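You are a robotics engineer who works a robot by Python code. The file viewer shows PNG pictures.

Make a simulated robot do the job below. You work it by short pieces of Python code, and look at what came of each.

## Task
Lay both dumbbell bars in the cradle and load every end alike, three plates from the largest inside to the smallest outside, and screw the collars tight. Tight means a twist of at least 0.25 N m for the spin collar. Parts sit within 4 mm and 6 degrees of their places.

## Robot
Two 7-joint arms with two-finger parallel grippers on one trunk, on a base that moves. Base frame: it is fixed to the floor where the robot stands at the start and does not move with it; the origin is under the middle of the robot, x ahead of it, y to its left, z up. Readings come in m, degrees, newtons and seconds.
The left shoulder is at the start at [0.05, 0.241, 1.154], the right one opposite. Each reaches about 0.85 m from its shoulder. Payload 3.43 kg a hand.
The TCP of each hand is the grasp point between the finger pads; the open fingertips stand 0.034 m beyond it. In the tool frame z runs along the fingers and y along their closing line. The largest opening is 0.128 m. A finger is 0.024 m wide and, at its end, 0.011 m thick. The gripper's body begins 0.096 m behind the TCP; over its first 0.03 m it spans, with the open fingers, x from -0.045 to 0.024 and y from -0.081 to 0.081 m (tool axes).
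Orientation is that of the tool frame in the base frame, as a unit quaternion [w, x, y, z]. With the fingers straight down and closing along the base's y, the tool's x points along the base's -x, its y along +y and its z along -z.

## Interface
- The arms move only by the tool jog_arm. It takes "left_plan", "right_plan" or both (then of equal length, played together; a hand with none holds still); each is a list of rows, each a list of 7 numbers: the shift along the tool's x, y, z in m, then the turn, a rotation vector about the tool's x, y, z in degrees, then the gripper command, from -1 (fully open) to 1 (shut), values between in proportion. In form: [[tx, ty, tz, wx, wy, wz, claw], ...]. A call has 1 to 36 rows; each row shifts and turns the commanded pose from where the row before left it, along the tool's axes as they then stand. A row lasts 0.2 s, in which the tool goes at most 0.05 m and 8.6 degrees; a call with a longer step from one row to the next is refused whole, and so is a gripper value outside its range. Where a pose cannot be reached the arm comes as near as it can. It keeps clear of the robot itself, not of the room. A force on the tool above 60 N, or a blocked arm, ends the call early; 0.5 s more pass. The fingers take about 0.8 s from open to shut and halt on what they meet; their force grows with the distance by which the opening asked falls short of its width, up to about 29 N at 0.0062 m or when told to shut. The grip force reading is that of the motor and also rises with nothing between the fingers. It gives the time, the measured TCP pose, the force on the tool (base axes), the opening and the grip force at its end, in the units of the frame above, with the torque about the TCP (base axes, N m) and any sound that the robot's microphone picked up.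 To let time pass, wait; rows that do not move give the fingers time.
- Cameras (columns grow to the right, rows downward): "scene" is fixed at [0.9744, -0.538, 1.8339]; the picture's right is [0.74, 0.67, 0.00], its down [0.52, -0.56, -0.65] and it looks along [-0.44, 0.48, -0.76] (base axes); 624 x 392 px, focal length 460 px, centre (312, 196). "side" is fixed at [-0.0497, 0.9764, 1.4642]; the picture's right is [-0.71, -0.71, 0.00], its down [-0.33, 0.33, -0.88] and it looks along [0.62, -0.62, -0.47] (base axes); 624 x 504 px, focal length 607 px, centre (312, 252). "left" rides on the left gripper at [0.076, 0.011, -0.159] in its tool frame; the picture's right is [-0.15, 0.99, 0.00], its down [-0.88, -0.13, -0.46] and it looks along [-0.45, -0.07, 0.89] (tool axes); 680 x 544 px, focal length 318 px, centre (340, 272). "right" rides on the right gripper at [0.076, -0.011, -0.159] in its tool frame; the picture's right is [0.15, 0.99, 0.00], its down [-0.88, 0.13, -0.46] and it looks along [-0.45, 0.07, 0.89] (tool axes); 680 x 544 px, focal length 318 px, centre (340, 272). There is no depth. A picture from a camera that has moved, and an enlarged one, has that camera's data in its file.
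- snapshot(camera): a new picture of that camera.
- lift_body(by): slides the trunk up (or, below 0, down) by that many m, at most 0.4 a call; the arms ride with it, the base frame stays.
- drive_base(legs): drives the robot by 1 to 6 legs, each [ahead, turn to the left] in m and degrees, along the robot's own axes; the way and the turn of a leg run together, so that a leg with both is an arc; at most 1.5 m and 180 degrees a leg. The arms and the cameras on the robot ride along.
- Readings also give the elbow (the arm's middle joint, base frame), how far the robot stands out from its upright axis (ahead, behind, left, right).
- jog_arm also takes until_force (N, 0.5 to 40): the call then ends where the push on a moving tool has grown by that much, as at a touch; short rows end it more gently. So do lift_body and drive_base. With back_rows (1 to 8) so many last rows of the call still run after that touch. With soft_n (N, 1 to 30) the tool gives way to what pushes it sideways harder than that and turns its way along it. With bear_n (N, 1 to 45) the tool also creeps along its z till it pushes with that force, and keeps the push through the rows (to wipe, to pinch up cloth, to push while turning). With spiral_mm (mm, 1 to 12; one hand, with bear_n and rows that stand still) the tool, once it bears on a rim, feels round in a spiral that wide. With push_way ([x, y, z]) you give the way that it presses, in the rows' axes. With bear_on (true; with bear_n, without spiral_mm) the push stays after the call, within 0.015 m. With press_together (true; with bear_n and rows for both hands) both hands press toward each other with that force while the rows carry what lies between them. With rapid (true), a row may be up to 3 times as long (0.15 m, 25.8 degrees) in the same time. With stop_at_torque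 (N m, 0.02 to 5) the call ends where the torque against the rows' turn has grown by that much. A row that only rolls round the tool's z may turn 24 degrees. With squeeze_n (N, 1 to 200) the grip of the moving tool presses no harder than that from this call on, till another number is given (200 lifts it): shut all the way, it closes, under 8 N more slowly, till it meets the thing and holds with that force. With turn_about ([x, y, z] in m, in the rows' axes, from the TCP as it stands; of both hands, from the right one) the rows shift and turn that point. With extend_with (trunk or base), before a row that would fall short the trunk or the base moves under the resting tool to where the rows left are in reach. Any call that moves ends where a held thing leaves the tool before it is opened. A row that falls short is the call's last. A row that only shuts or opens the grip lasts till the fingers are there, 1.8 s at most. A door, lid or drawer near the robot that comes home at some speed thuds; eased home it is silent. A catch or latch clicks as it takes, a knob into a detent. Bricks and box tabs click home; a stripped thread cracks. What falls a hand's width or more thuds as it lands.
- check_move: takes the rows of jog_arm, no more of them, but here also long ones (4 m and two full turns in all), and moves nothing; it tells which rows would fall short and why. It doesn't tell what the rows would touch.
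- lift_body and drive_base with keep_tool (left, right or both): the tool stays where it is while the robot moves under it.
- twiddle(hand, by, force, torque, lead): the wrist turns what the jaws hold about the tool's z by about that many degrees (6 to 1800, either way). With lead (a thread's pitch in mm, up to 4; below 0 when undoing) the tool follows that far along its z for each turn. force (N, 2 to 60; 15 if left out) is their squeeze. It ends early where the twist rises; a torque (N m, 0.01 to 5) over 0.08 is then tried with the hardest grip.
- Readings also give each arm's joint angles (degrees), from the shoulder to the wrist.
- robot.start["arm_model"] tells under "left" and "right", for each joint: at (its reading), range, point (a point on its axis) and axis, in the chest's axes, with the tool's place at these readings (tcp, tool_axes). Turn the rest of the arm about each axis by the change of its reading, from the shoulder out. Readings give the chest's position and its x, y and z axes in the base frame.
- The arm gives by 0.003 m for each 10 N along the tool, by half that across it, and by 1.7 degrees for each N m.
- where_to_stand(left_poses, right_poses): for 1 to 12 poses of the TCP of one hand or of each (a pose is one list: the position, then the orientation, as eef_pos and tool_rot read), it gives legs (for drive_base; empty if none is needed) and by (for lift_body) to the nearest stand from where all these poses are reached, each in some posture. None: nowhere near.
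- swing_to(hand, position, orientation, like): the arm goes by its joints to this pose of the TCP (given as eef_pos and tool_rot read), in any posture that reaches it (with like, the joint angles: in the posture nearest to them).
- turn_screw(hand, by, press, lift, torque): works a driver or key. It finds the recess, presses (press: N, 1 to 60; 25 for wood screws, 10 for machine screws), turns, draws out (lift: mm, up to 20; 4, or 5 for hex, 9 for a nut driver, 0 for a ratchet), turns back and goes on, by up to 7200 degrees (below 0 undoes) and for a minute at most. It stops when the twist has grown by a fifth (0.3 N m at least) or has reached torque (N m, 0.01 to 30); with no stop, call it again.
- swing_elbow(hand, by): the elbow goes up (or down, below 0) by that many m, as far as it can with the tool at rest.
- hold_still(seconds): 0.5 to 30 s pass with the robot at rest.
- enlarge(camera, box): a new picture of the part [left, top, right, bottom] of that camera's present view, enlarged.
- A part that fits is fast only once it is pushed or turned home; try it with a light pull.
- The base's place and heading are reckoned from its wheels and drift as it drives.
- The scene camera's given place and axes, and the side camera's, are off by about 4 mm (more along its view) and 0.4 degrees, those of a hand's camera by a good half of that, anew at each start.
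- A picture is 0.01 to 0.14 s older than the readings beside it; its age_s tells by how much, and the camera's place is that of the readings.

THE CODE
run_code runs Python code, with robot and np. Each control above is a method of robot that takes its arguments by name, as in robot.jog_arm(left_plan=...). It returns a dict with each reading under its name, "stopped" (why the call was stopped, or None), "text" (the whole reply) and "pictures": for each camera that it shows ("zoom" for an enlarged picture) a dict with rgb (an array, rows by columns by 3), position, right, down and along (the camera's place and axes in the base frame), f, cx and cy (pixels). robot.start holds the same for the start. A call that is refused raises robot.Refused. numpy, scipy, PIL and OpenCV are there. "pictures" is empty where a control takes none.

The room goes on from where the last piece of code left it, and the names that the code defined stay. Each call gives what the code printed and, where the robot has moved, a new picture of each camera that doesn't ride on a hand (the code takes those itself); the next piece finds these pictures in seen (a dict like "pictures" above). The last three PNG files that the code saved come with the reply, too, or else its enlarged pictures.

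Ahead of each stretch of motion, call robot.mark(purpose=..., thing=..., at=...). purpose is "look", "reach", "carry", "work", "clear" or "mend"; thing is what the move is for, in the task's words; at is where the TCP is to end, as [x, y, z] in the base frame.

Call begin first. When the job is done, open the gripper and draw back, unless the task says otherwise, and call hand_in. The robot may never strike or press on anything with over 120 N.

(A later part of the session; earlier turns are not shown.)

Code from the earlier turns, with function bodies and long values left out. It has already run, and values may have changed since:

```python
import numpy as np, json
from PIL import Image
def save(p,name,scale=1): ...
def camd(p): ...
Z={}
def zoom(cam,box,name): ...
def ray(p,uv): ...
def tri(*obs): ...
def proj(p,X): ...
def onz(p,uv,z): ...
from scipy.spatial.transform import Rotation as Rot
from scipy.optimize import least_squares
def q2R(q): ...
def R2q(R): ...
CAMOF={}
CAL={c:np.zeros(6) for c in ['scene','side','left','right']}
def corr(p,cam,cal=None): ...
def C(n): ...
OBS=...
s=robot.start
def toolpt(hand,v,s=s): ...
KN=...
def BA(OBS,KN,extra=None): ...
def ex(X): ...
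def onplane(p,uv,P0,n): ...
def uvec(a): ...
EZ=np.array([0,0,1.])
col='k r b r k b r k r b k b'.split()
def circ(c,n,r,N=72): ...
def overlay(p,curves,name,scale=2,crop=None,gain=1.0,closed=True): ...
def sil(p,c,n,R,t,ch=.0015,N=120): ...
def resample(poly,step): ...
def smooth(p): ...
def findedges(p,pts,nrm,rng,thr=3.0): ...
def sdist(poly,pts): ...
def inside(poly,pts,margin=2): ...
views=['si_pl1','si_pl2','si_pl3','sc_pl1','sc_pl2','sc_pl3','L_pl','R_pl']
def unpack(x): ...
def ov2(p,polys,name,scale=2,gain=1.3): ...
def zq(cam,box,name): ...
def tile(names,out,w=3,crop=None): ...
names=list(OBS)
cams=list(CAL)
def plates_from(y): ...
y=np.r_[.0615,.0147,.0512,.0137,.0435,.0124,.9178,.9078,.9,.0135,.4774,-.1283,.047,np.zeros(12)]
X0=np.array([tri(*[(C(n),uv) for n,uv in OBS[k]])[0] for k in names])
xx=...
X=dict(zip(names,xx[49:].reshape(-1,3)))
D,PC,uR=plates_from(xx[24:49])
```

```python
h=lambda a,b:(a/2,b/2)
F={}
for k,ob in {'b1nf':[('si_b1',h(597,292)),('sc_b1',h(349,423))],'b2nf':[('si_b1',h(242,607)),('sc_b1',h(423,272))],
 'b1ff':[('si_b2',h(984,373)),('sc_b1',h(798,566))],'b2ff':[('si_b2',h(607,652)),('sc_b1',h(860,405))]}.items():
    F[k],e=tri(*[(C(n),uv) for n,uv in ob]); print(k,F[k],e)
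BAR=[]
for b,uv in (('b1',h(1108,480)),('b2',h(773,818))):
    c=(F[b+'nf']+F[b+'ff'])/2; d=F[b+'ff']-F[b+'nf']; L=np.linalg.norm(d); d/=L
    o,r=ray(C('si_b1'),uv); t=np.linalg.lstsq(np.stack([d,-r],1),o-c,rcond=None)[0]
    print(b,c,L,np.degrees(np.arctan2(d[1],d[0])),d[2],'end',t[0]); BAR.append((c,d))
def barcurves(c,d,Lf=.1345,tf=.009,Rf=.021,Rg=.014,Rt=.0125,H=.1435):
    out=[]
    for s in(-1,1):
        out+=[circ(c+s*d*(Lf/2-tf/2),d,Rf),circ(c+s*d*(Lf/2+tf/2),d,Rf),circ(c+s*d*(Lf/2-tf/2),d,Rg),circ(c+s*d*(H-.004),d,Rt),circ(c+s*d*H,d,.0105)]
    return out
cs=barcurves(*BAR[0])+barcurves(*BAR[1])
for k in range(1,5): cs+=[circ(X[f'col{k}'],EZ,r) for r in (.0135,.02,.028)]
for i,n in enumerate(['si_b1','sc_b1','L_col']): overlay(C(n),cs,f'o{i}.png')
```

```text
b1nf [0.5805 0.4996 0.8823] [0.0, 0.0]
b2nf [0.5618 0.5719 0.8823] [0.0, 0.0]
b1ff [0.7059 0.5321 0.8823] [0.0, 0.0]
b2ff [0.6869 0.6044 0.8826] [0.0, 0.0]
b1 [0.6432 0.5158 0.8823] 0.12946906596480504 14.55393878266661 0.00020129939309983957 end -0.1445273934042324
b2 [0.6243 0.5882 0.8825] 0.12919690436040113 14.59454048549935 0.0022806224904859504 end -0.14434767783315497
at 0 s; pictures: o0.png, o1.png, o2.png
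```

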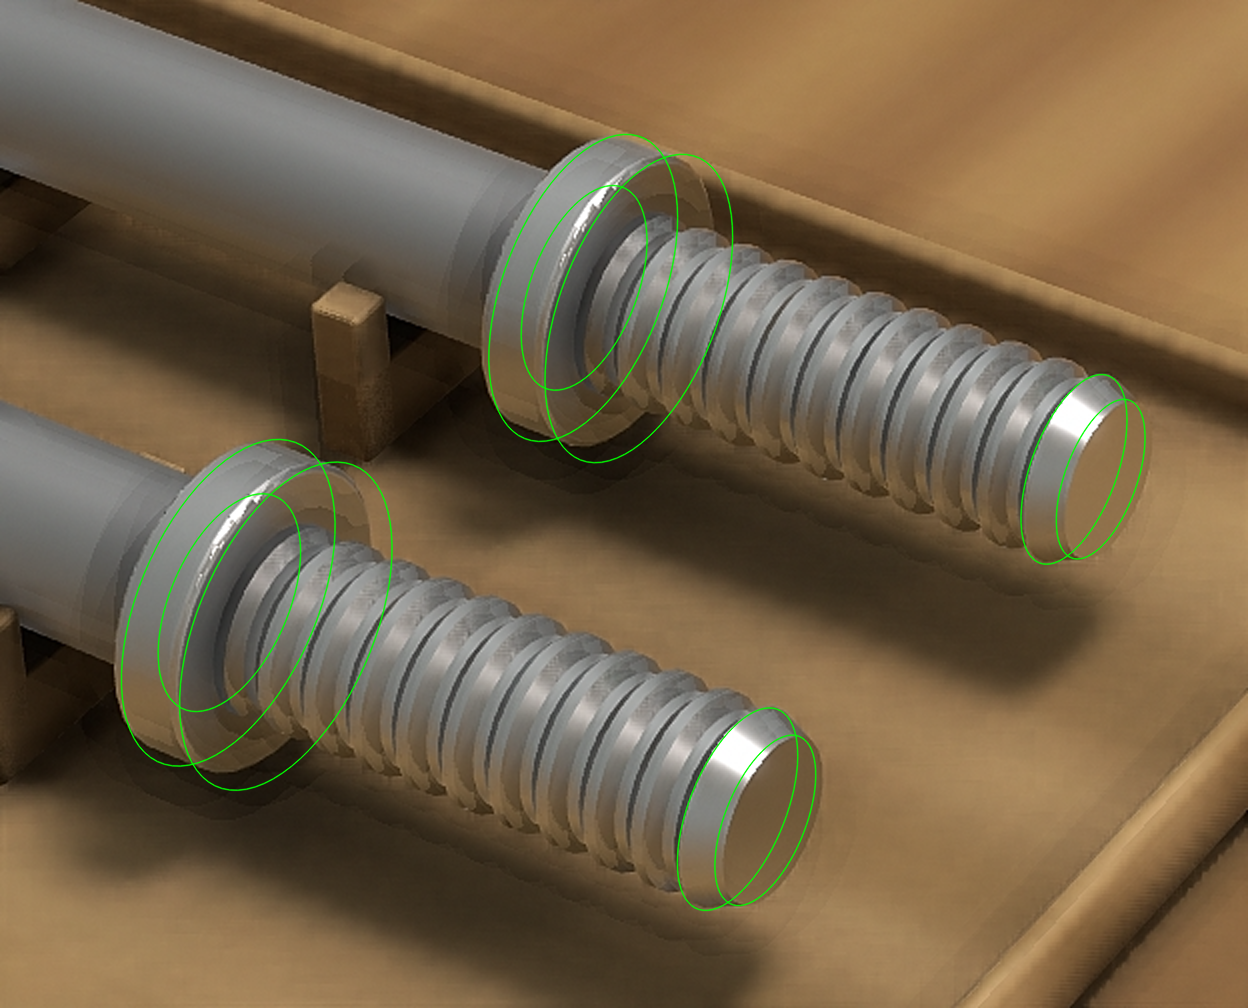

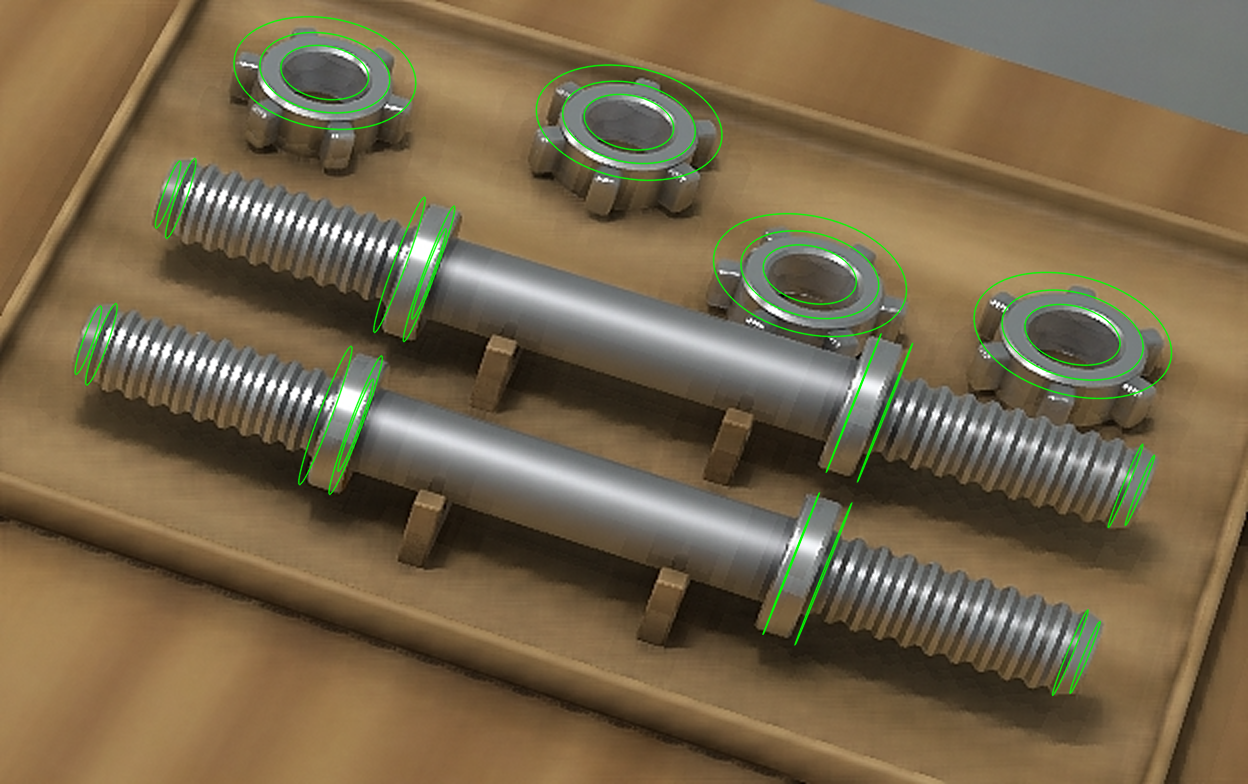

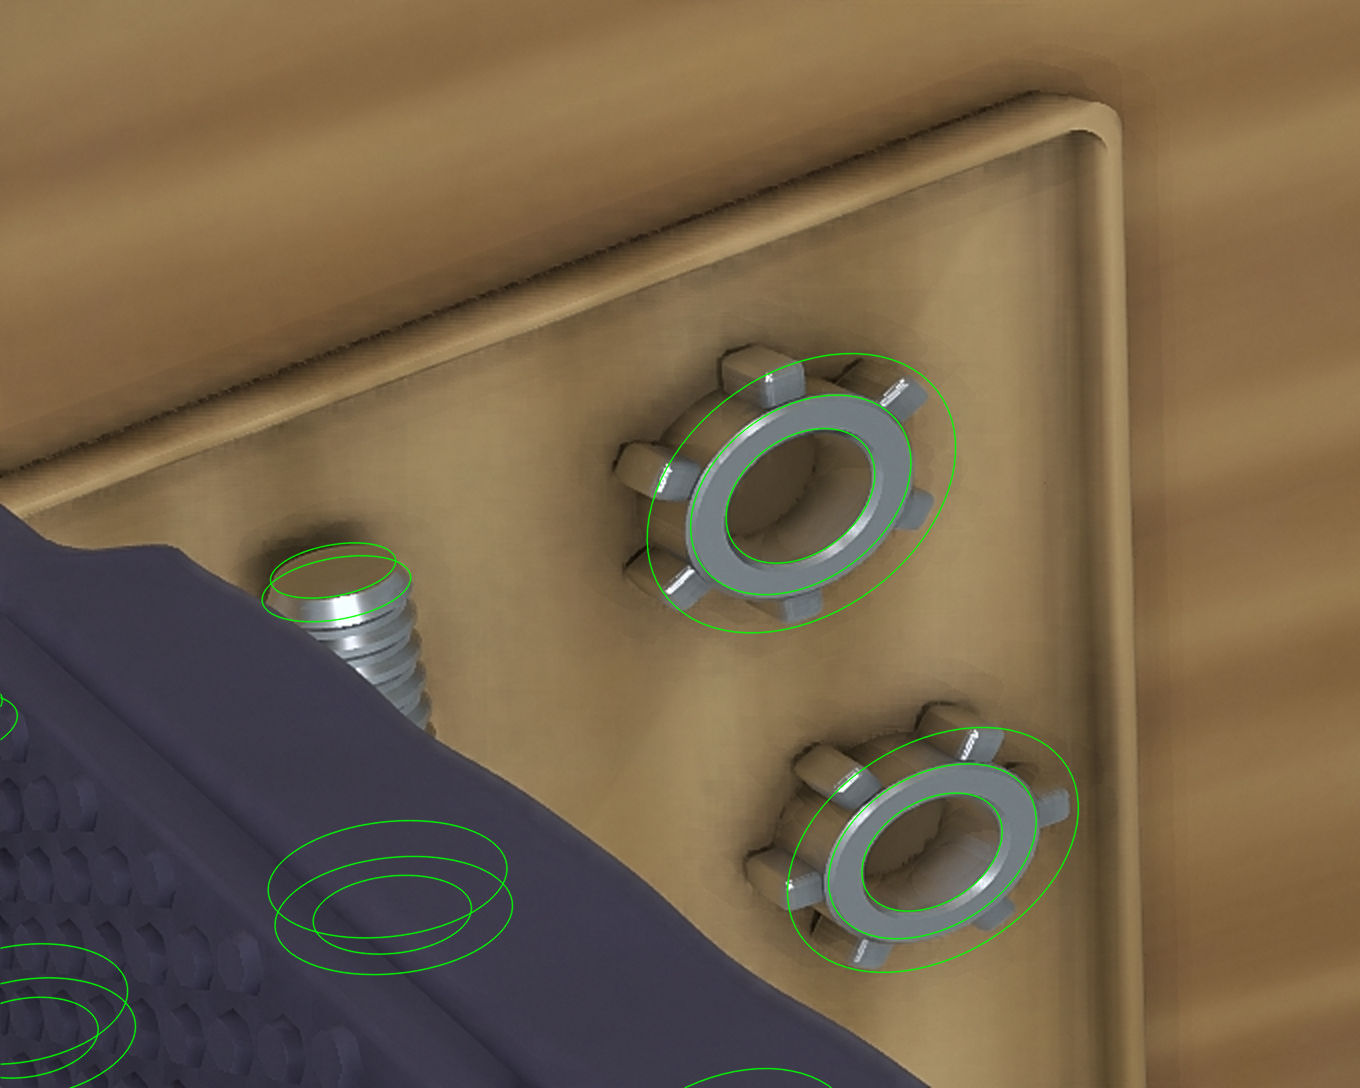

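```python
zq('scene',(100,110,340,330),'sc_leg'); zq('left',(100,0,340,130),'L_leg'); zq('right',(400,0,640,130),'R_leg')
for i,n in enumerate(['sc_leg','L_leg','R_leg']): save(Z[n],f'o{i}.png',1.5)
U,V=uvec(11.9)
def Rz_y(z,y):
    z=np.array(z,float);z/=np.linalg.norm(z);y=np.array(y,float);y=y-z*(y@z);y/=np.linalg.norm(y);return np.stack([np.cross(y,z),y,z],1)
def pose(p,R): return [float(a) for a in p]+R2q(R)
for i in (7,10,11):
  for sg in (1,-1):
    r=robot.where_to_stand(right_poses=[pose(PC[i]+EZ*.057,Rz_y(-EZ,sg*uR))]); print(i,sg,r['text'])
r=robot.where_to_stand(left_poses=[pose(X['col4']+EZ*.015,Rz_y(-EZ,V))]); print(r['text'])
```

```text
7 1 legs: [[0.075, 0.0], [0.0, 60.0]]
by: 0.0
7 -1 legs: [[0.075, 0.0], [0.0, 60.0]]
by: 0.0
10 1 legs: None
by: None
10 -1 legs: None
by: None
11 1 legs: None
by: None
11 -1 legs: None
by: None
legs: [[0.0, -90.0], [-0.45, 0.0], [0.0, 30.0]]
by: 0.0
at 0 s; pictures: scene, side, o0.png, o1.png, o2.png
```

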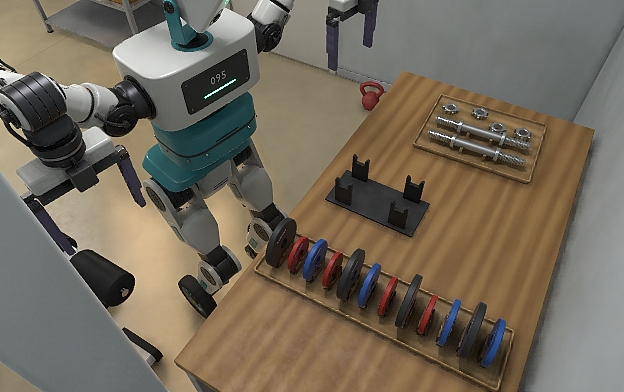

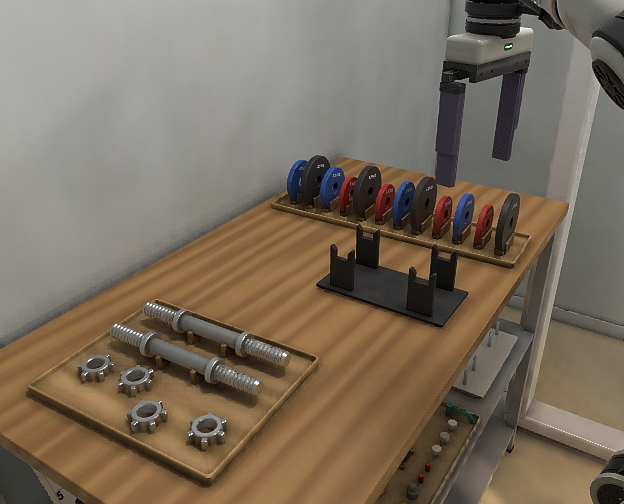

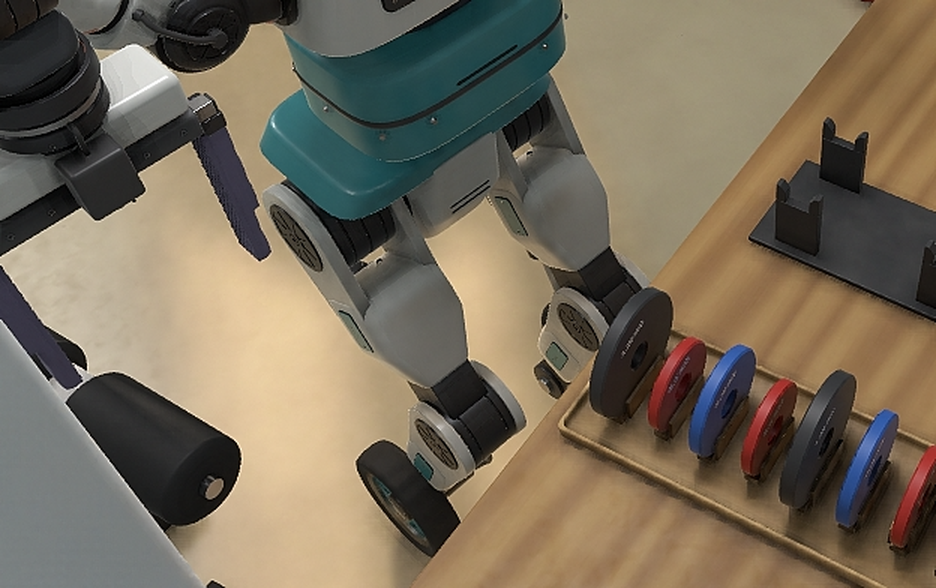

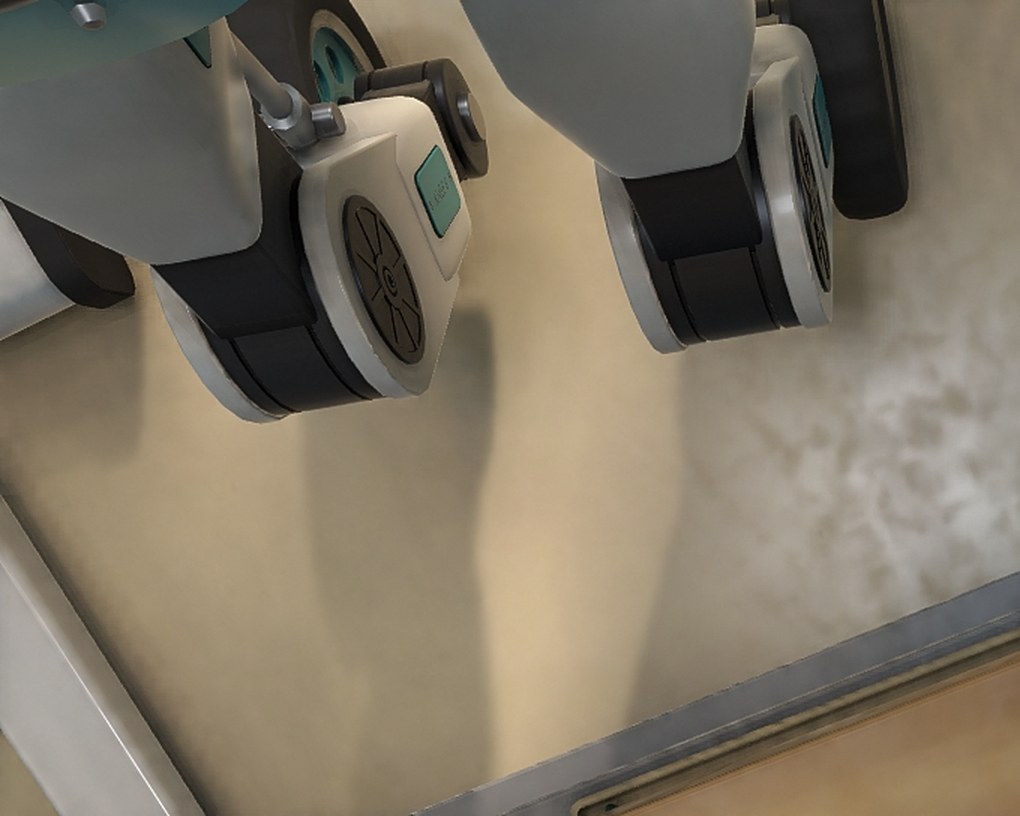

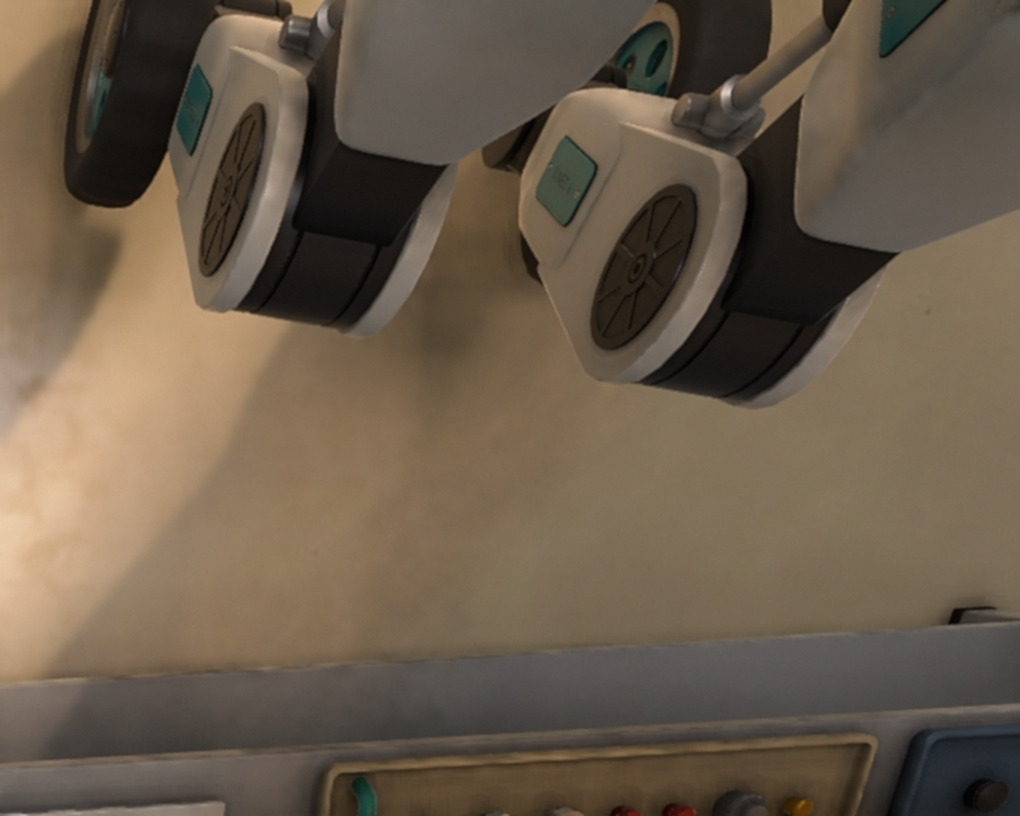

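```python
g=lambda a,b:(a/1.5,b/1.5)
print('R knee outer',tri((C('R_leg'),g(226,190)),(C('sc_leg'),g(437,440))))
print('L knee inner',tri((C('R_leg'),g(637,267)),(C('sc_leg'),g(577,325))))
k=tri((C('R_leg'),g(637,267)),(C('sc_leg'),g(577,325)))[0]
EY=np.array([0,1.,0]);EX=np.array([1.,0,0])
for uv in [(603,380),(640,365),(570,350),(740,190),(700,300)]: print(onplane(C('R_leg'),g(*uv),k,EY))
print('wheel', onz(C('R_leg'),g(100,205),0.13), onz(C('L_leg'),g(870,218),0.13))
S0=robot.start['pictures']
for n in S0: Z['0'+n]=S0[n]; CAMOF['0'+n]=n
print('chest front',[onplane(C('0scene'),uv,[0,y,0],EY) for uv,y in [((222,90),0),((215,135),0),((218,152),0)]])
# shelves
print(tri((C('0side'),(530,333)),(C('0right'),(331,183))))
for z in(.4,.45,.5,.55): print(z,onz(C('R_leg'),g(500,742),z)@U,onz(C('0side'),(490,400),z)@U)
for z in(.1,.15,.2,.25): print(z,onz(C('R_leg'),g(500,658),z)@U,onz(C('0side'),(490,470),z)@U)
zq('side',(370,290,624,504),'si_sh'); save(Z['si_sh'],'o0.png',1.5)
# right surroundings
print('post',tri((C('0side'),(527,425)),(C('0right'),(296,165))))
print('table far corners',onz(C('0scene'),(594,129),.85),onz(C('si_pl3'),(420,108),.85))
```

```text
R knee outer (array([ 0.1153, -0.181 ,  0.4201]), [2.4, 2.4])
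L knee inner (array([0.114 , 0.0763, 0.4178]), [0.3, 0.3])
[0.1747 0.0763 0.4274]
[0.1685 0.0763 0.4612]
[0.1551 0.0763 0.3751]
[0.0861 0.0763 0.4914]
[0.1383 0.0763 0.4953]
wheel [ 0.0837 -0.1969  0.13  ] [0.0873 0.1965 0.13  ]
chest front [array([0.1567, 0.    , 1.1356]), array([0.0752, 0.    , 0.9367]), array([0.0698, 0.    , 0.8647])]
(array([ 0.499 , -0.4383,  0.4605]), [7.8, 7.8])
0.4 0.4096891959614762 0.42594856488619637
0.45 0.39922234526662 0.41316393654819644
0.5 0.38875549457176356 0.40037930821019657
0.55 0.3782886438769072 0.38759467987219665
0.1 0.3977077062972295 0.40755639365616264
0.15 0.3901397740039495 0.3982610396095859
0.2 0.38257184171066944 0.38896568556300903
0.25 0.3750039094173893 0.37967033151643226
post (array([ 0.5252, -0.5908,  0.0049]), [7.8, 7.8])
table far corners [0.8701 0.8774 0.85  ] [ 1.1278 -0.3392  0.85  ]
at 0 s; pictures: o0.png
```

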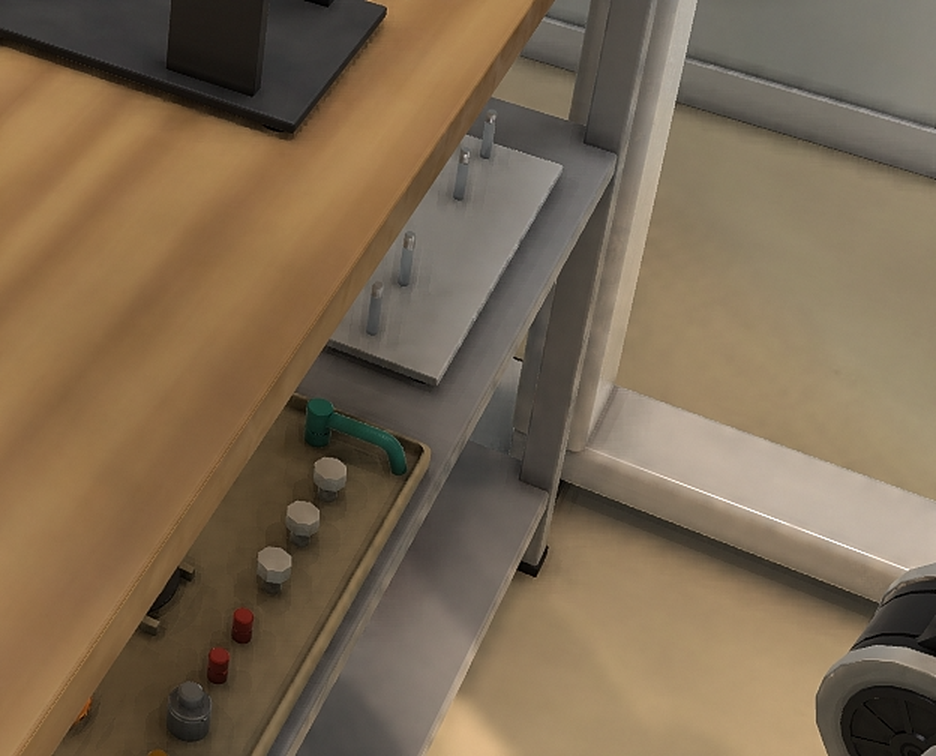

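```python
zq('side',(385,240,489,324),'si_post'); save(Z['si_post'],'o0.png',2)
zq('side',(410,0,560,121),'si_body'); save(Z['si_body'],'o1.png',1.5)
zq('scene',(0,90,170,250),'sc_body'); save(Z['sc_body'],'o2.png',2)
# holder top corners
print('holder0',tri((C('si_pl1'),(425,362)),(C('L_pl'),(378,199))), tri((C('R_pl'),(402,178)),(C('L_pl'),(376,198))), tri((C('R_pl'),(243,191)),(C('L_pl'),(241,249))))
```

```text
holder0 (array([ 0.4605, -0.1009,  0.8806]), [0.6, 0.6]) (array([ 0.4591, -0.1014,  0.8809]), [0.2, 0.2]) (array([ 0.4727, -0.1593,  0.88  ]), [0.5, 0.5])
at 0 s; pictures: o0.png, o1.png, o2.png
```

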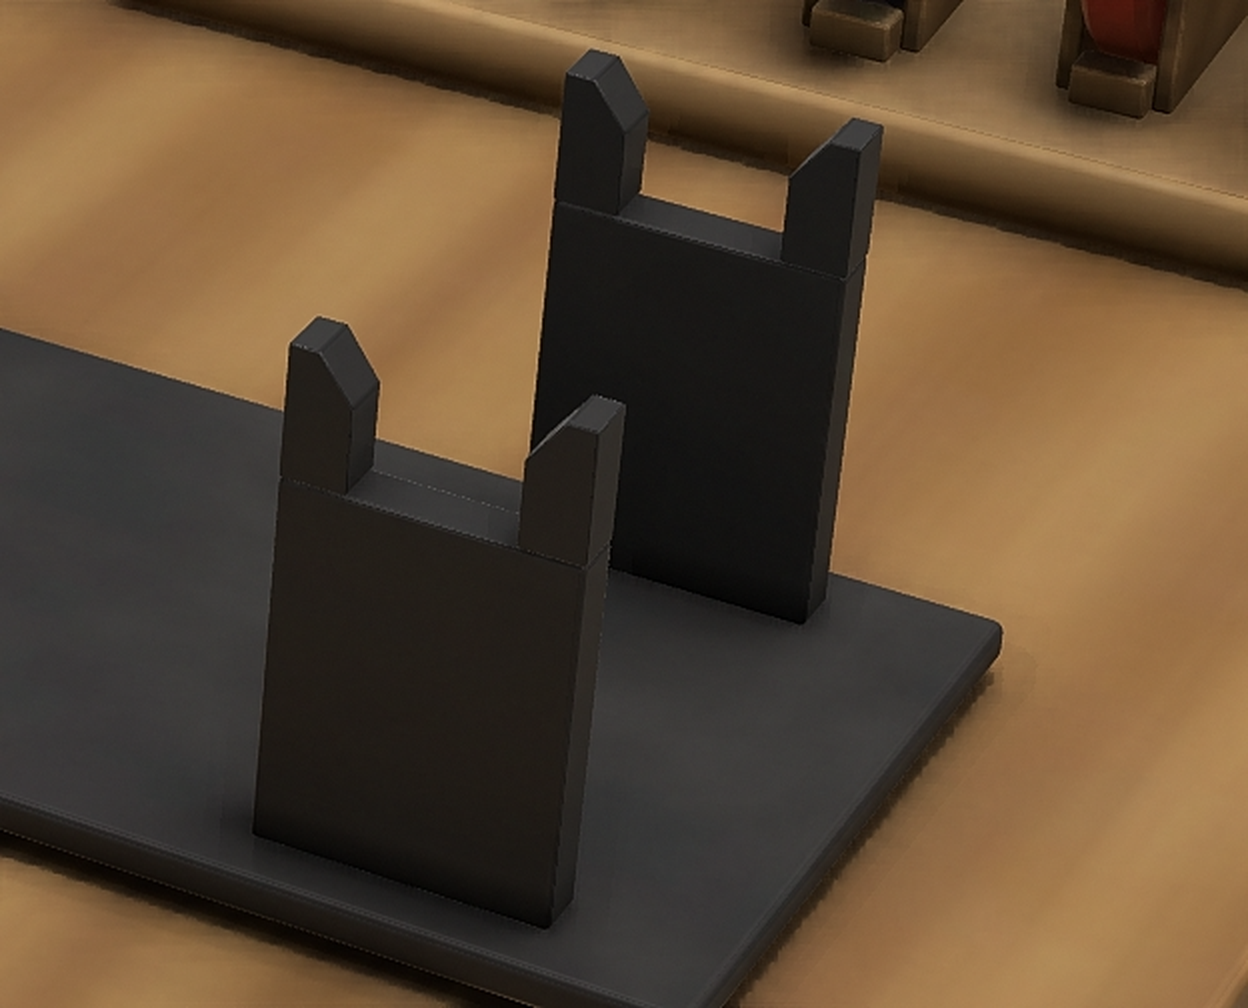

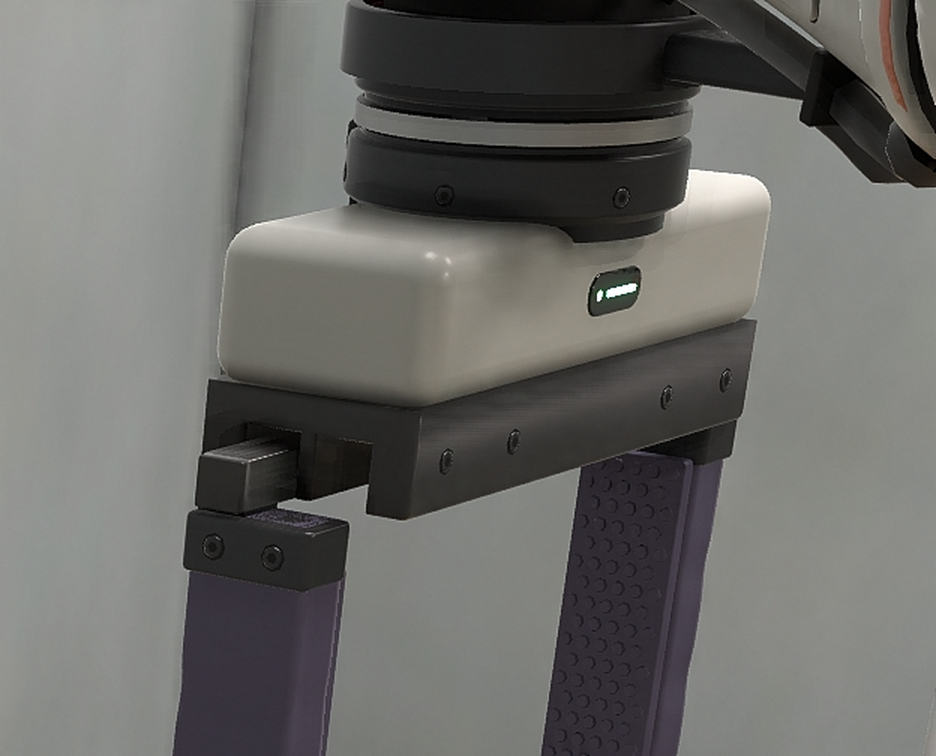

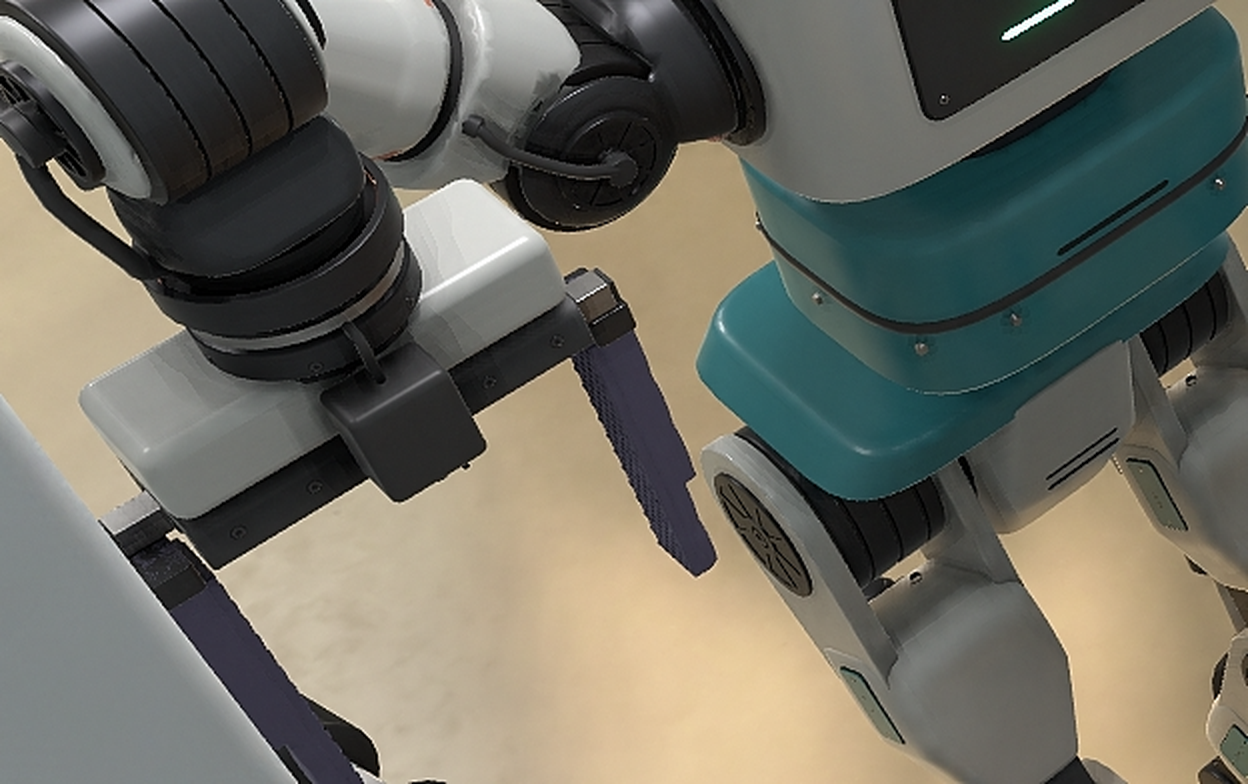

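```python
H=np.array([X[k] for k in X if k.startswith('h_')]); CC=H.mean(0)
uC,vC=uvec(11.9)
a=[X['h_fp_n']-X['h_np_n'],X['h_fp_f']-X['h_np_f'],X['h_fm_n']-X['h_nm_n'],X['h_fm_f']-X['h_nm_f']]
b=[X['h_np_n']-X['h_nm_n'],X['h_np_f']-X['h_nm_f'],X['h_fp_n']-X['h_fm_n'],X['h_fp_f']-X['h_fm_f']]
print(CC,[np.degrees(np.arctan2(d[1],d[0])).round(2) for d in a],[np.degrees(np.arctan2(-d[0],d[1])).round(2) for d in b])
def cuv(P): d=P-CC; return np.array([d@uC,d@vC,P[2]])
p=C('si_post')
for uv in [(345,493),(520,549),(281,478),(586,567),(254,833),(551,927),(351,406),(526,459),(291,345),(597,431)]:
    print(uv,cuv(onplane(p,h(*uv),CC+vC*.055,vC)))
print('thick',cuv(onz(p,h(373,469),.9215)),cuv(onz(p,h(345,493),.9215)),cuv(onz(p,h(610,545),.9215)),cuv(onz(p,h(586,567),.9215)))
p=C('si_body'); RL=q2R(s['left_tool_rot']); PL=np.array(s['left_eef_pos'])
for uv in [(405,518),(420,408),(742,418),(757,321),(770,195),(440,262)]:
    print(uv,RL.T@(onplane(p,g(*uv),PL+RL[:,0]*.024,RL[:,0])-PL))
for uv in [(690,60),(820,60),(810,122),(872,182),(935,186)]:
    print('cam',uv,RL.T@(onplane(p,g(*uv),PL+RL[:,1]*.011,RL[:,1])-PL))
p=C('si_hand')
for uv in [(222,460),(228,459),(221,353),(226,351),(236,350),(240,152),(260,146)]:
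    print('finger',uv,RL.T@(onplane(p,uv,PL+RL[:,0]*.012,RL[:,0])-PL))
AM=s['arm_model']
def fk(hand,q,allp=False):
    m=AM[hand]; R=np.eye(3); t=np.zeros(3); pts=[];axs=[]
    for i in range(7):
        a=np.array(m['axis'][i]);a=a/np.linalg.norm(a); p=np.array(m['point'][i])
        pts.append(R@p+t); axs.append(R@a)
        Ri=Rot.from_rotvec(a*np.radians(q[i]-m['at'][i])).as_matrix()
        t=R@(p-Ri@p)+t; R=R@Ri
    T=R@np.array(m['tcp'])+t; RT=R@np.array(m['tool_axes']).T
    return (T,RT,np.array(pts),np.array(axs)) if allp else (T,RT)
for hd in('left','right'): print(fk(hd,[0]*7,True))
```

```text
[0.5435 0.1724 0.9466] [np.float64(11.73), np.float64(11.99), np.float64(11.75), np.float64(12.06)] [np.float64(11.87), np.float64(11.72), np.float64(12.33), np.float64(12.03)]
(345, 493) [-0.0662  0.055   0.9236]
(520, 549) [-0.0934  0.055   0.923 ]
(281, 478) [-0.0562  0.055   0.9229]
(586, 567) [-0.1034  0.055   0.9233]
(254, 833) [-0.0564  0.055   0.8616]
(551, 927) [-0.1037  0.055   0.8621]
(351, 406) [-0.066  0.055  0.938]
(526, 459) [-0.093   0.055   0.9377]
(291, 345) [-0.0561  0.055   0.945 ]
(597, 431) [-0.1029  0.055   0.9454]
thick [-0.0655  0.0432  0.9215] [-0.0649  0.0517  0.9215] [-0.1029  0.0447  0.9215] [-0.1024  0.0522  0.9215]
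(405, 518) [ 0.024   0.0677 -0.0962]
(420, 408) [ 0.024   0.067  -0.1157]
(742, 418) [ 0.024  -0.0602 -0.0957]
(757, 321) [ 0.024  -0.06   -0.1148]
(770, 195) [ 0.024  -0.0571 -0.1393]
(440, 262) [ 0.024   0.0661 -0.1409]
cam (690, 60) [ 0.0377  0.011  -0.1709]
cam (820, 60) [ 0.0623  0.011  -0.1727]
cam (810, 122) [ 0.0623  0.011  -0.1624]
cam (872, 182) [ 0.0755  0.011  -0.1535]
cam (935, 186) [ 0.087   0.011  -0.1539]
finger (222, 460) [0.012  0.0696 0.0339]
finger (228, 459) [0.012  0.0655 0.0347]
finger (221, 353) [ 0.012   0.0784 -0.01  ]
finger (226, 351) [ 0.012   0.0752 -0.0099]
finger (236, 350) [ 0.012   0.0684 -0.0086]
finger (240, 152) [ 0.012   0.0801 -0.0824]
finger (260, 146) [ 0.012   0.0676 -0.0823]
(array([ 0.05  ,  0.2411, -0.8461]), array([[-1.    ,  0.    ,  0.    ],
       [ 0.    ,  1.    ,  0.0001],
       [-0.    ,  0.0001, -1.    ]]), array([[ 0.05  ,  0.1767,  0.    ],
       [ 0.05  ,  0.2411,  0.    ],
       [ 0.05  ,  0.2411, -0.093 ],
       [ 0.07  ,  0.2411, -0.3101],
       [ 0.05  ,  0.2411, -0.406 ],
       [ 0.05  ,  0.2411, -0.6101],
       [ 0.05  ,  0.2411, -0.6651]]), array([[ 0.    , -1.    ,  0.    ],
       [ 1.    ,  0.    , -0.0001],
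       [ 0.    , -0.    ,  1.    ],
       [-0.    , -1.    , -0.    ],
       [ 0.0001, -0.0001,  1.    ],
       [-0.    , -1.    , -0.0001],
       [-0.    , -0.0001,  1.    ]]))
(array([ 0.0501, -0.2412, -0.8459]), array([[-1.    , -0.0001,  0.0002],
       [-0.0001,  1.    ,  0.0001],
       [-0.0002,  0.0001, -1.    ]]), array([[ 0.05  , -0.1768,  0.    ],
       [ 0.05  , -0.2412,  0.    ],
       [ 0.05  , -0.2412, -0.093 ],
       [ 0.07  , -0.2412, -0.31  ],
       [ 0.0501, -0.2412, -0.4059],
       [ 0.0501, -0.2412, -0.6099],
       [ 0.0501, -0.2412, -0.6649]]), array([[ 0.    , -1.    ,  0.    ],
       [-1.    ,  0.    , -0.0001],
       [ 0.0001,  0.    , -1.    ],
       [ 0.0001, -1.    , -0.    ],
       [ 0.0001,  0.    , -1.    ],
       [ 0.0001, -1.    , -0.0001],
       [ 0.0002,  0.0001, -1.    ]]))
at 0 s; pictures: none, as the robot has not moved
```

```python
LIM=np.array(AM['left']['range'])
def ikstep(hand,q,P,R,elb=None,it=30):
    q=np.array(q,float); mid=LIM.mean(1); half=(LIM[:,1]-LIM[:,0])/2
    for k in range(it):
        T,RT,pts,axs=fk(hand,q,True)
        e=np.r_[P-T,0.25*Rot.from_matrix(R@RT.T).as_rotvec()]
        J=np.vstack([np.cross(axs,T-pts).T,0.25*axs.T])
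        Jp=J.T@np.linalg.inv(J@J.T+1e-5*np.eye(6))
        x=(q-mid)/half; gq=-(x**5)*0.25
        if k>it-6: gq*=0
        dq=Jp@e+(np.eye(7)-Jp@J)@gq*0.3
        dq*=min(1,0.3/np.abs(dq).max()) if np.abs(dq).max()>0 else 1
        q=np.clip(q+np.degrees(dq),LIM[:,0],LIM[:,1])
        if k>=it-6 and np.linalg.norm(e)<1e-4: break
    T,RT,pts,axs=fk(hand,q,True)
    return q,np.linalg.norm(P-T),np.degrees(np.linalg.norm(Rot.from_matrix(R@RT.T).as_rotvec())),pts[3]
def rotv(a,deg): return Rot.from_rotvec(np.array(a,float)/np.linalg.norm(a)*np.radians(deg)).as_matrix()
def down(yaw,tilt=0):
    # fingers down, closing along the table's v turned by yaw (abs deg); tilt leans the hand to the camera's side
    u,v=uvec(yaw); R=Rz_y(-EZ,v); return rotv(v,-tilt)@R
def simseq(hand,q,seq,stand,quiet=False):
    u0,v0,hd,zc=stand; Rb=rotv(EZ,hd); Pb=U*u0+V*v0+EZ*zc
    P0,R0=fk(hand,q)
    for name,P,R in seq:
        P1=Rb.T@(P-Pb);R1=Rb.T@R; rv=Rot.from_matrix(R1@R0.T).as_rotvec()
        n=int(max(np.linalg.norm(P1-P0)/.06,np.linalg.norm(rv)/.25,1))+1; worst=0
        for t in np.linspace(0,1,n+1)[1:]:
            q,ep,er,el=ikstep(hand,q,P0+(P1-P0)*t,Rot.from_rotvec(rv*t).as_matrix()@R0,it=14); worst=max(worst,ep)
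        q,ep,er,el=ikstep(hand,q,P1,R1)
        P0,R0=P1,R1
        if not quiet: print(f'{name:14s}',np.round(q).astype(int),'margin',int(np.min(np.minimum(q-LIM[:,0],LIM[:,1]-q))),'err',round(ep*1000,1),round(worst*1000,1),'elbow',np.round(el,2))
    return q
ZB=.936
BC={'n':CC-uC*.0795,'f':CC+uC*.0795}
for k in BC: BC[k][2]=ZB
aR=np.degrees(np.arctan2(uR[1],uR[0]))
BETA=25
def screwpose(b,sg,phi,ax=.155,beta=BETA):
    # sg=+1: +v end ; phi about the inward axis (positive tightens)
    inw=-sg*vC; z=inw*np.cos(np.radians(beta))-EZ*np.sin(np.radians(beta)); x=EZ*np.cos(np.radians(beta))+inw*np.sin(np.radians(beta))
    R=rotv(inw,phi)@np.stack([x,np.cross(z,x),z],1); c=BC[b]+sg*vC*ax
    return c-R@np.array([.002,0,.0293]),R
for stand in [(.175,.05,11.9,1.153)]:
    seq=[]
    for i,b,sg in [(0,'n',1),(7,'n',-1),(4,'f',1)]:
        seq+=[(f'pick{i}',PC[i]+EZ*.057,down(aR+90)),(f'place{b}{sg}',BC[b]+sg*vC*.16+EZ*.057,down(11.9))]
    for i,b,sg,al in [(10,'f',-1,35),(2,'n',1,0),(11,'n',-1,35),(5,'f',1,0)]:
        R=down(aR,al);R2=down(11.9+90,al)
        seq+=[(f'pick{i}',PC[i]-R[:,2]*.025,R),(f'place{b}{sg}',BC[b]+sg*vC*.16-R2[:,2]*.025,R2)]
    R=down(11.9+60,25); S2=U*.82-V*.03+EZ*.86
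    seq+=[('relay',S2-R[:,2]*.03,R)]
    for b in 'fn':
        for ph in (0,-60,60,0): seq+=[(f'screw{b}{ph}',*screwpose(b,-1,ph))]
    simseq('right',s['right_joint angles'],seq,stand)
    seq=[('bar1',BAR[0][0]+EZ*.02,down(14.6)),('far',BC['f']+EZ*.02,down(11.9+90)),('bar2',BAR[1][0]+EZ*.02,down(14.6)),('near',BC['n']+EZ*.02,down(11.9+90))]
    R=down(11.9+20,25); seq+=[('c4',X['col4']-R[:,2]*.03,R)]
    R=down(11.9-30,25); seq+=[('relay',S2-R[:,2]*.03,R)]
    R=down(11.9,25); seq+=[('c1',X['col1']-R[:,2]*.03,R)]
    for b in 'fn':
        for ph in (0,-60,60,0): seq+=[(f'screw{b}{ph}',*screwpose(b,1,ph))]
    simseq('left',s['left_joint angles'],seq,stand)
```

```text
pick0          [-15 116  23 144 111 -73 -32] margin 0 err 1.9 1.9 elbow [ 0.1  -0.52  0.14]
placen1        [-66 147  85 105 110 -76 109] margin 0 err 260.6 260.6 elbow [ 0.3  -0.39  0.11]
pick7          [-66 147  57  61 118 -81 -67] margin 0 err 37.9 217.6 elbow [ 0.3 -0.4  0.1]
placen-1       [-43 141  57 131 118 -69  76] margin 6 err 0.0 3.2 elbow [ 0.23 -0.42  0.18]
pick4          [-48 135  44 104 115 -72 -49] margin 12 err 0.0 0.0 elbow [ 0.23 -0.45  0.14]
placef1        [-66 147  79  82 111 -79  85] margin 0 err 314.6 314.6 elbow [ 0.3  -0.39  0.11]
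pick10         [-66 147  46  67  99 -37  39] margin 0 err 69.5 279.0 elbow [ 0.3 -0.4  0.1]
placef-1       [-61 130  49  99 141 -52 -68] margin 5 err 0.0 6.0 elbow [ 0.24 -0.47  0.09]
pick2          [-38 128  31 126 108 -63  53] margin 17 err 0.0 0.0 elbow [ 0.19 -0.48  0.15]
placen1        [-66 147  82 107 107 -73  20] margin 0 err 267.2 267.4 elbow [ 0.3  -0.39  0.11]
pick11         [-66 147  45  53 111 -36  27] margin 0 err 159.3 230.1 elbow [ 0.3 -0.4  0.1]
placen-1       [-36 110  30 135 123 -46 -49] margin 8 err 0.0 54.8 elbow [ 0.13 -0.53  0.08]
pick5          [-57 141  44  93 116 -67  36] margin 5 err 0.0 0.0 elbow [ 0.27 -0.42  0.12]
placef1        [-66 147  76  84 110 -75  -4] margin 0 err 319.1 319.3 elbow [ 0.3  -0.39  0.11]
relay          [-66 147  51  69 133 -43 -32] margin 0 err 153.4 281.1 elbow [ 0.3 -0.4  0.1]
screwf0        [-66 121  52  91 164 -55  75] margin 0 err 63.2 146.7 elbow [ 0.21 -0.5   0.06]
screwf-60      [-66 104  57 111 164 -28  -5] margin 0 err 114.8 114.7 elbow [ 0.14 -0.54  0.03]
screwf60       [-66 135  59  64 164 -88 125] margin 0 err 148.4 148.4 elbow [ 0.26 -0.45  0.08]
screwf0        [-66 121  52  91 164 -55  75] margin 0 err 63.2 127.9 elbow [ 0.21 -0.5   0.06]
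screwn0        [-43  95  18 124 155 -46  82] margin 8 err 0.0 26.7 elbow [ 0.09 -0.55  0.01]
screwn-60      [-33  32  24 134 109 -67  51] margin 10 err 0.0 0.0 elbow [-0.08 -0.41 -0.23]
screwn60       [ 25  61 -36 101 141 -85 151] margin 21 err 0.0 0.0 elbow [ 0.13 -0.51 -0.14]
screwn0        [-12  72  -1 124 130 -61 105] margin 19 err 0.0 0.0 elbow [ 0.05 -0.54 -0.1 ]
bar1           [ -66  144   43   72  -59   67 -155] margin 0 err 1.7 2.6 elbow [0.29 0.41 0.09]
far            [-66 147  72  90 -70  76 -18] margin 0 err 146.0 145.9 elbow [0.3  0.39 0.1 ]
bar2           [ -66  139   40   67  -59   69 -166] margin 0 err 0.0 100.6 elbow [0.28 0.44 0.08]
near           [-66 147  79 120 -74  75  10] margin 0 err 91.4 91.2 elbow [0.3  0.39 0.11]
c4             [ -66  141   31   60  -63   42 -149] margin 0 err 13.2 58.6 elbow [0.28 0.43 0.08]
relay          [ -66  147   62   80  -91   45 -132] margin 0 err 295.5 295.5 elbow [0.3 0.4 0.1]
c1             [   8  109  -29  115  -91   41 -157] margin 15 err 0.0 225.2 elbow [0.06 0.54 0.09]
screwf0        [ -63  131   27   89   16   59 -123] margin 2 err 0.0 0.0 elbow [0.24 0.47 0.08]
screwf-60      [-66 147  19  58  32  99 -75] margin 0 err 113.8 113.8 elbow [0.3  0.4  0.09]
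screwf60       [ -66  107   46  108   19   37 -172] margin 0 err 102.3 102.3 elbow [0.15 0.53 0.03]
screwf0        [ -62  132   25   89   17   59 -124] margin 3 err 0.0 36.5 elbow [0.25 0.47 0.08]
screwn0        [ -27  103   -2  123  -13   46 -110] margin 21 err 0.0 0.0 elbow [0.1  0.54 0.05]
screwn-60      [-63 130  15  99  14  76 -80] margin 3 err 0.0 0.0 elbow [0.24 0.48 0.08]
screwn60       [ 113  109 -147  132  -23   35 -170] margin 0 err 0.0 0.1 elbow [-0.03  0.54 -0.05]
screwn0        [ 71  90 -93 123 -30  51 -94] margin 21 err 0.0 0.0 elbow [ 0.07  0.55 -0.01]
at 0 s; pictures: none, as the robot has not moved
```

```python
def seqs():
    R_=[]
    for i,b,sg in [(0,'n',1),(7,'n',-1),(4,'f',1)]:
        R_+=[(f'pick{i}',PC[i]+EZ*.057,down(aR+90)),(f'place{b}{sg}',BC[b]+sg*vC*.16+EZ*.057,down(11.9))]
    for i,b,sg,al in [(10,'f',-1,35),(2,'n',1,0),(11,'n',-1,35),(5,'f',1,0)]:
        R=down(aR,al);R2=down(11.9+90,al)
        R_+=[(f'pick{i}',PC[i]-R[:,2]*.025,R),(f'place{b}{sg}',BC[b]+sg*vC*.16-R2[:,2]*.025,R2)]
    R=down(11.9+60,25); S2=U*.82-V*.03+EZ*.86
    R_+=[('relay',S2-R[:,2]*.03,R)]
    for b in 'fn':
        for ph in (0,-60,60,0): R_+=[(f'screw{b}{ph}',*screwpose(b,-1,ph))]
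    L_=[('bar1',BAR[0][0]+EZ*.02,down(14.6)),('far',BC['f']+EZ*.02,down(11.9-90)),('bar2',BAR[1][0]+EZ*.02,down(14.6)),('near',BC['n']+EZ*.02,down(11.9-90))]
    R=down(11.9+20,25); L_+=[('c4',X['col4']-R[:,2]*.03,R)]
    R=down(11.9-30,25); L_+=[('relay',S2-R[:,2]*.03,R)]
    R=down(11.9,25); L_+=[('c1',X['col1']-R[:,2]*.03,R)]
    for b in 'fn':
        for ph in (0,-60,60,0): L_+=[(f'screw{b}{ph}',*screwpose(b,1,ph))]
    return L_,R_
L_,R_=seqs()
stand=(.175,.05,11.9,1.153)
print(fk('right',[60,30,-60,70,100,-80,0]),fk('left',[60,30,-60,70,-100,-80,0]),fk('left',[60,30,-60,70,80,80,0]),fk('left',[60,30,-60,70,-100,80,0]))
simseq('right',[60,30,-60,70,100,-80,0],R_,stand)
simseq('left',[60,30,-60,70,-100,80,0],L_,stand)
```

```text
(array([ 0.5231, -0.0853, -0.3015]), array([[-0.8828, -0.4461, -0.1474],
       [-0.4298,  0.6401,  0.6369],
       [-0.1897,  0.6256, -0.7568]])) (array([0.6224, 0.2835, 0.099 ]), array([[-0.8088, -0.5211,  0.2727],
       [ 0.5778, -0.7905,  0.203 ],
       [ 0.1098,  0.3218,  0.9404]])) (array([0.6224, 0.2835, 0.0991]), array([[ 0.8089,  0.5211,  0.2724],
       [-0.5777,  0.7906,  0.2031],
       [-0.1096, -0.3216,  0.9405]])) (array([ 0.5629,  0.1439, -0.3404]), array([[ 0.8533, -0.5211,  0.0205],
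       [-0.4735, -0.7906, -0.3883],
       [ 0.2185,  0.3216, -0.9213]]))
pick0          [  87   77  -71  144  103 -100  -24] margin 0 err 1.3 1.3 elbow [ 0.14 -0.54  0.  ]
placen1        [108 -17 -91  81 108 -87  96] margin 6 err 0.0 0.0 elbow [ 0.33 -0.13  0.09]
pick7          [ 98  32 -94  61  96 -93 -63] margin 21 err 0.0 0.0 elbow [ 0.32 -0.39  0.04]
placen-1       [111  46 -95 131 107 -88  85] margin 12 err 0.0 0.0 elbow [ 0.27 -0.45  0.08]
pick4          [102  55 -96 104  98 -93 -42] margin 22 err 0.0 0.0 elbow [ 0.24 -0.48  0.04]
placef1        [100 -23 -90  37  99 -95  63] margin 0 err 23.6 23.8 elbow [ 0.32 -0.1   0.05]
pick10         [ 85  35 -86  65  67 -60  34] margin 55 err 0.0 0.0 elbow [ 0.32 -0.4  -0.02]
placef-1       [ 74  55 -69  99 108 -75 -50] margin 39 err 0.0 0.0 elbow [ 0.24 -0.49 -0.05]
pick2          [ 89  67 -85 126  92 -93  58] margin 17 err 0.0 0.0 elbow [ 0.19 -0.52 -0.  ]
placen1        [101 -17 -92  82 102 -87   8] margin 6 err 0.0 0.0 elbow [ 0.34 -0.13  0.06]
pick11         [ 84  23 -81  43  69 -57  22] margin 41 err 0.0 0.0 elbow [ 0.34 -0.35 -0.03]
placen-1       [ 69  78 -68 135 108 -65 -38] margin 8 err 0.0 0.0 elbow [ 0.13 -0.54 -0.02]
pick5          [ 90  49 -87  93  90 -93  42] margin 22 err 0.0 0.0 elbow [ 0.27 -0.46  0.  ]
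placef1        [ 96 -23 -90  39  95 -93 -26] margin 0 err 16.6 16.6 elbow [ 0.33 -0.1   0.03]
relay          [ 79  23 -78  61  88 -68 -25] margin 45 err 0.0 0.0 elbow [ 0.34 -0.34 -0.05]
screwf0        [ 44  56 -44  90 128 -72 105] margin 36 err 0.0 0.0 elbow [ 0.19 -0.49 -0.12]
screwf-60      [  5  47  -8 107 115 -55  51] margin 36 err 0.0 0.0 elbow [ 0.09 -0.47 -0.21]
screwf60       [  55   37  -49   54  134 -103  147] margin 11 err 0.0 0.0 elbow [ 0.27 -0.41 -0.14]
screwf0        [ 37  51 -32  90 120 -77 108] margin 38 err 0.0 0.0 elbow [ 0.19 -0.48 -0.15]
screwn0        [-12  72  -1 124 129 -61 105] margin 19 err 0.0 0.0 elbow [ 0.05 -0.54 -0.1 ]
screwn-60      [-32  29  25 134 108 -69  52] margin 10 err 0.0 0.0 elbow [-0.07 -0.4  -0.24]
screwn60       [ 25  61 -36 101 141 -85 151] margin 21 err 0.0 0.0 elbow [ 0.13 -0.51 -0.14]
screwn0        [-12  72  -1 124 129 -61 105] margin 19 err 0.0 0.0 elbow [ 0.05 -0.54 -0.1 ]
bar1           [  90   44  -93   72  -89   87 -150] margin 22 err 0.0 0.0 elbow [ 0.29  0.44 -0.  ]
far            [  92   12  -86   83  -88   95 -172] margin 0 err 0.0 0.0 elbow [0.36 0.28 0.01]
bar2           [  91   50  -94   67  -88   87 -160] margin 11 err 0.0 0.0 elbow [0.26 0.47 0.  ]
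near           [ 100   16  -92  117  -81   87 -169] margin 2 err 0.0 0.0 elbow [0.35 0.3  0.05]
c4             [  88   50  -95   60 -102   63 -146] margin 26 err 0.0 0.0 elbow [ 0.26  0.47 -0.01]
relay          [  87   -3  -97   52  -99   61 -152] margin 20 err 0.0 0.0 elbow [ 0.36  0.21 -0.02]
c1             [  79   97  -87  115 -101   59 -159] margin 12 err 0.0 0.0 elbow [0.03 0.55 0.  ]
screwf0        [ 64  63 -74  89 -36  65 -86] margin 50 err 0.0 0.0 elbow [ 0.19  0.51 -0.06]
screwf-60      [ 70  42 -83  52 -23  98 -45] margin 16 err 0.0 0.0 elbow [ 0.28  0.43 -0.08]
screwf60       [  17   67  -32  106  -36   41 -148] margin 23 err 0.0 0.0 elbow [ 0.1   0.52 -0.12]
screwf0        [ 49  60 -53  89 -46  70 -80] margin 45 err 0.0 0.0 elbow [ 0.19  0.5  -0.1 ]
screwn0        [ 28  90 -50 123 -31  51 -94] margin 21 err 0.0 0.0 elbow [ 0.07  0.55 -0.01]
screwn-60      [ 39  68 -57  99 -30  82 -38] margin 33 err 0.0 0.0 elbow [ 0.14  0.52 -0.09]
screwn60       [ 113  109 -147  132  -24   35 -169] margin 0 err 0.7 0.1 elbow [-0.03  0.54 -0.05]
screwn0        [ 71  90 -94 123 -30  51 -94] margin 21 err 0.0 0.0 elbow [ 0.07  0.55 -0.01]
at 0 s; pictures: none, as the robot has not moved
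```

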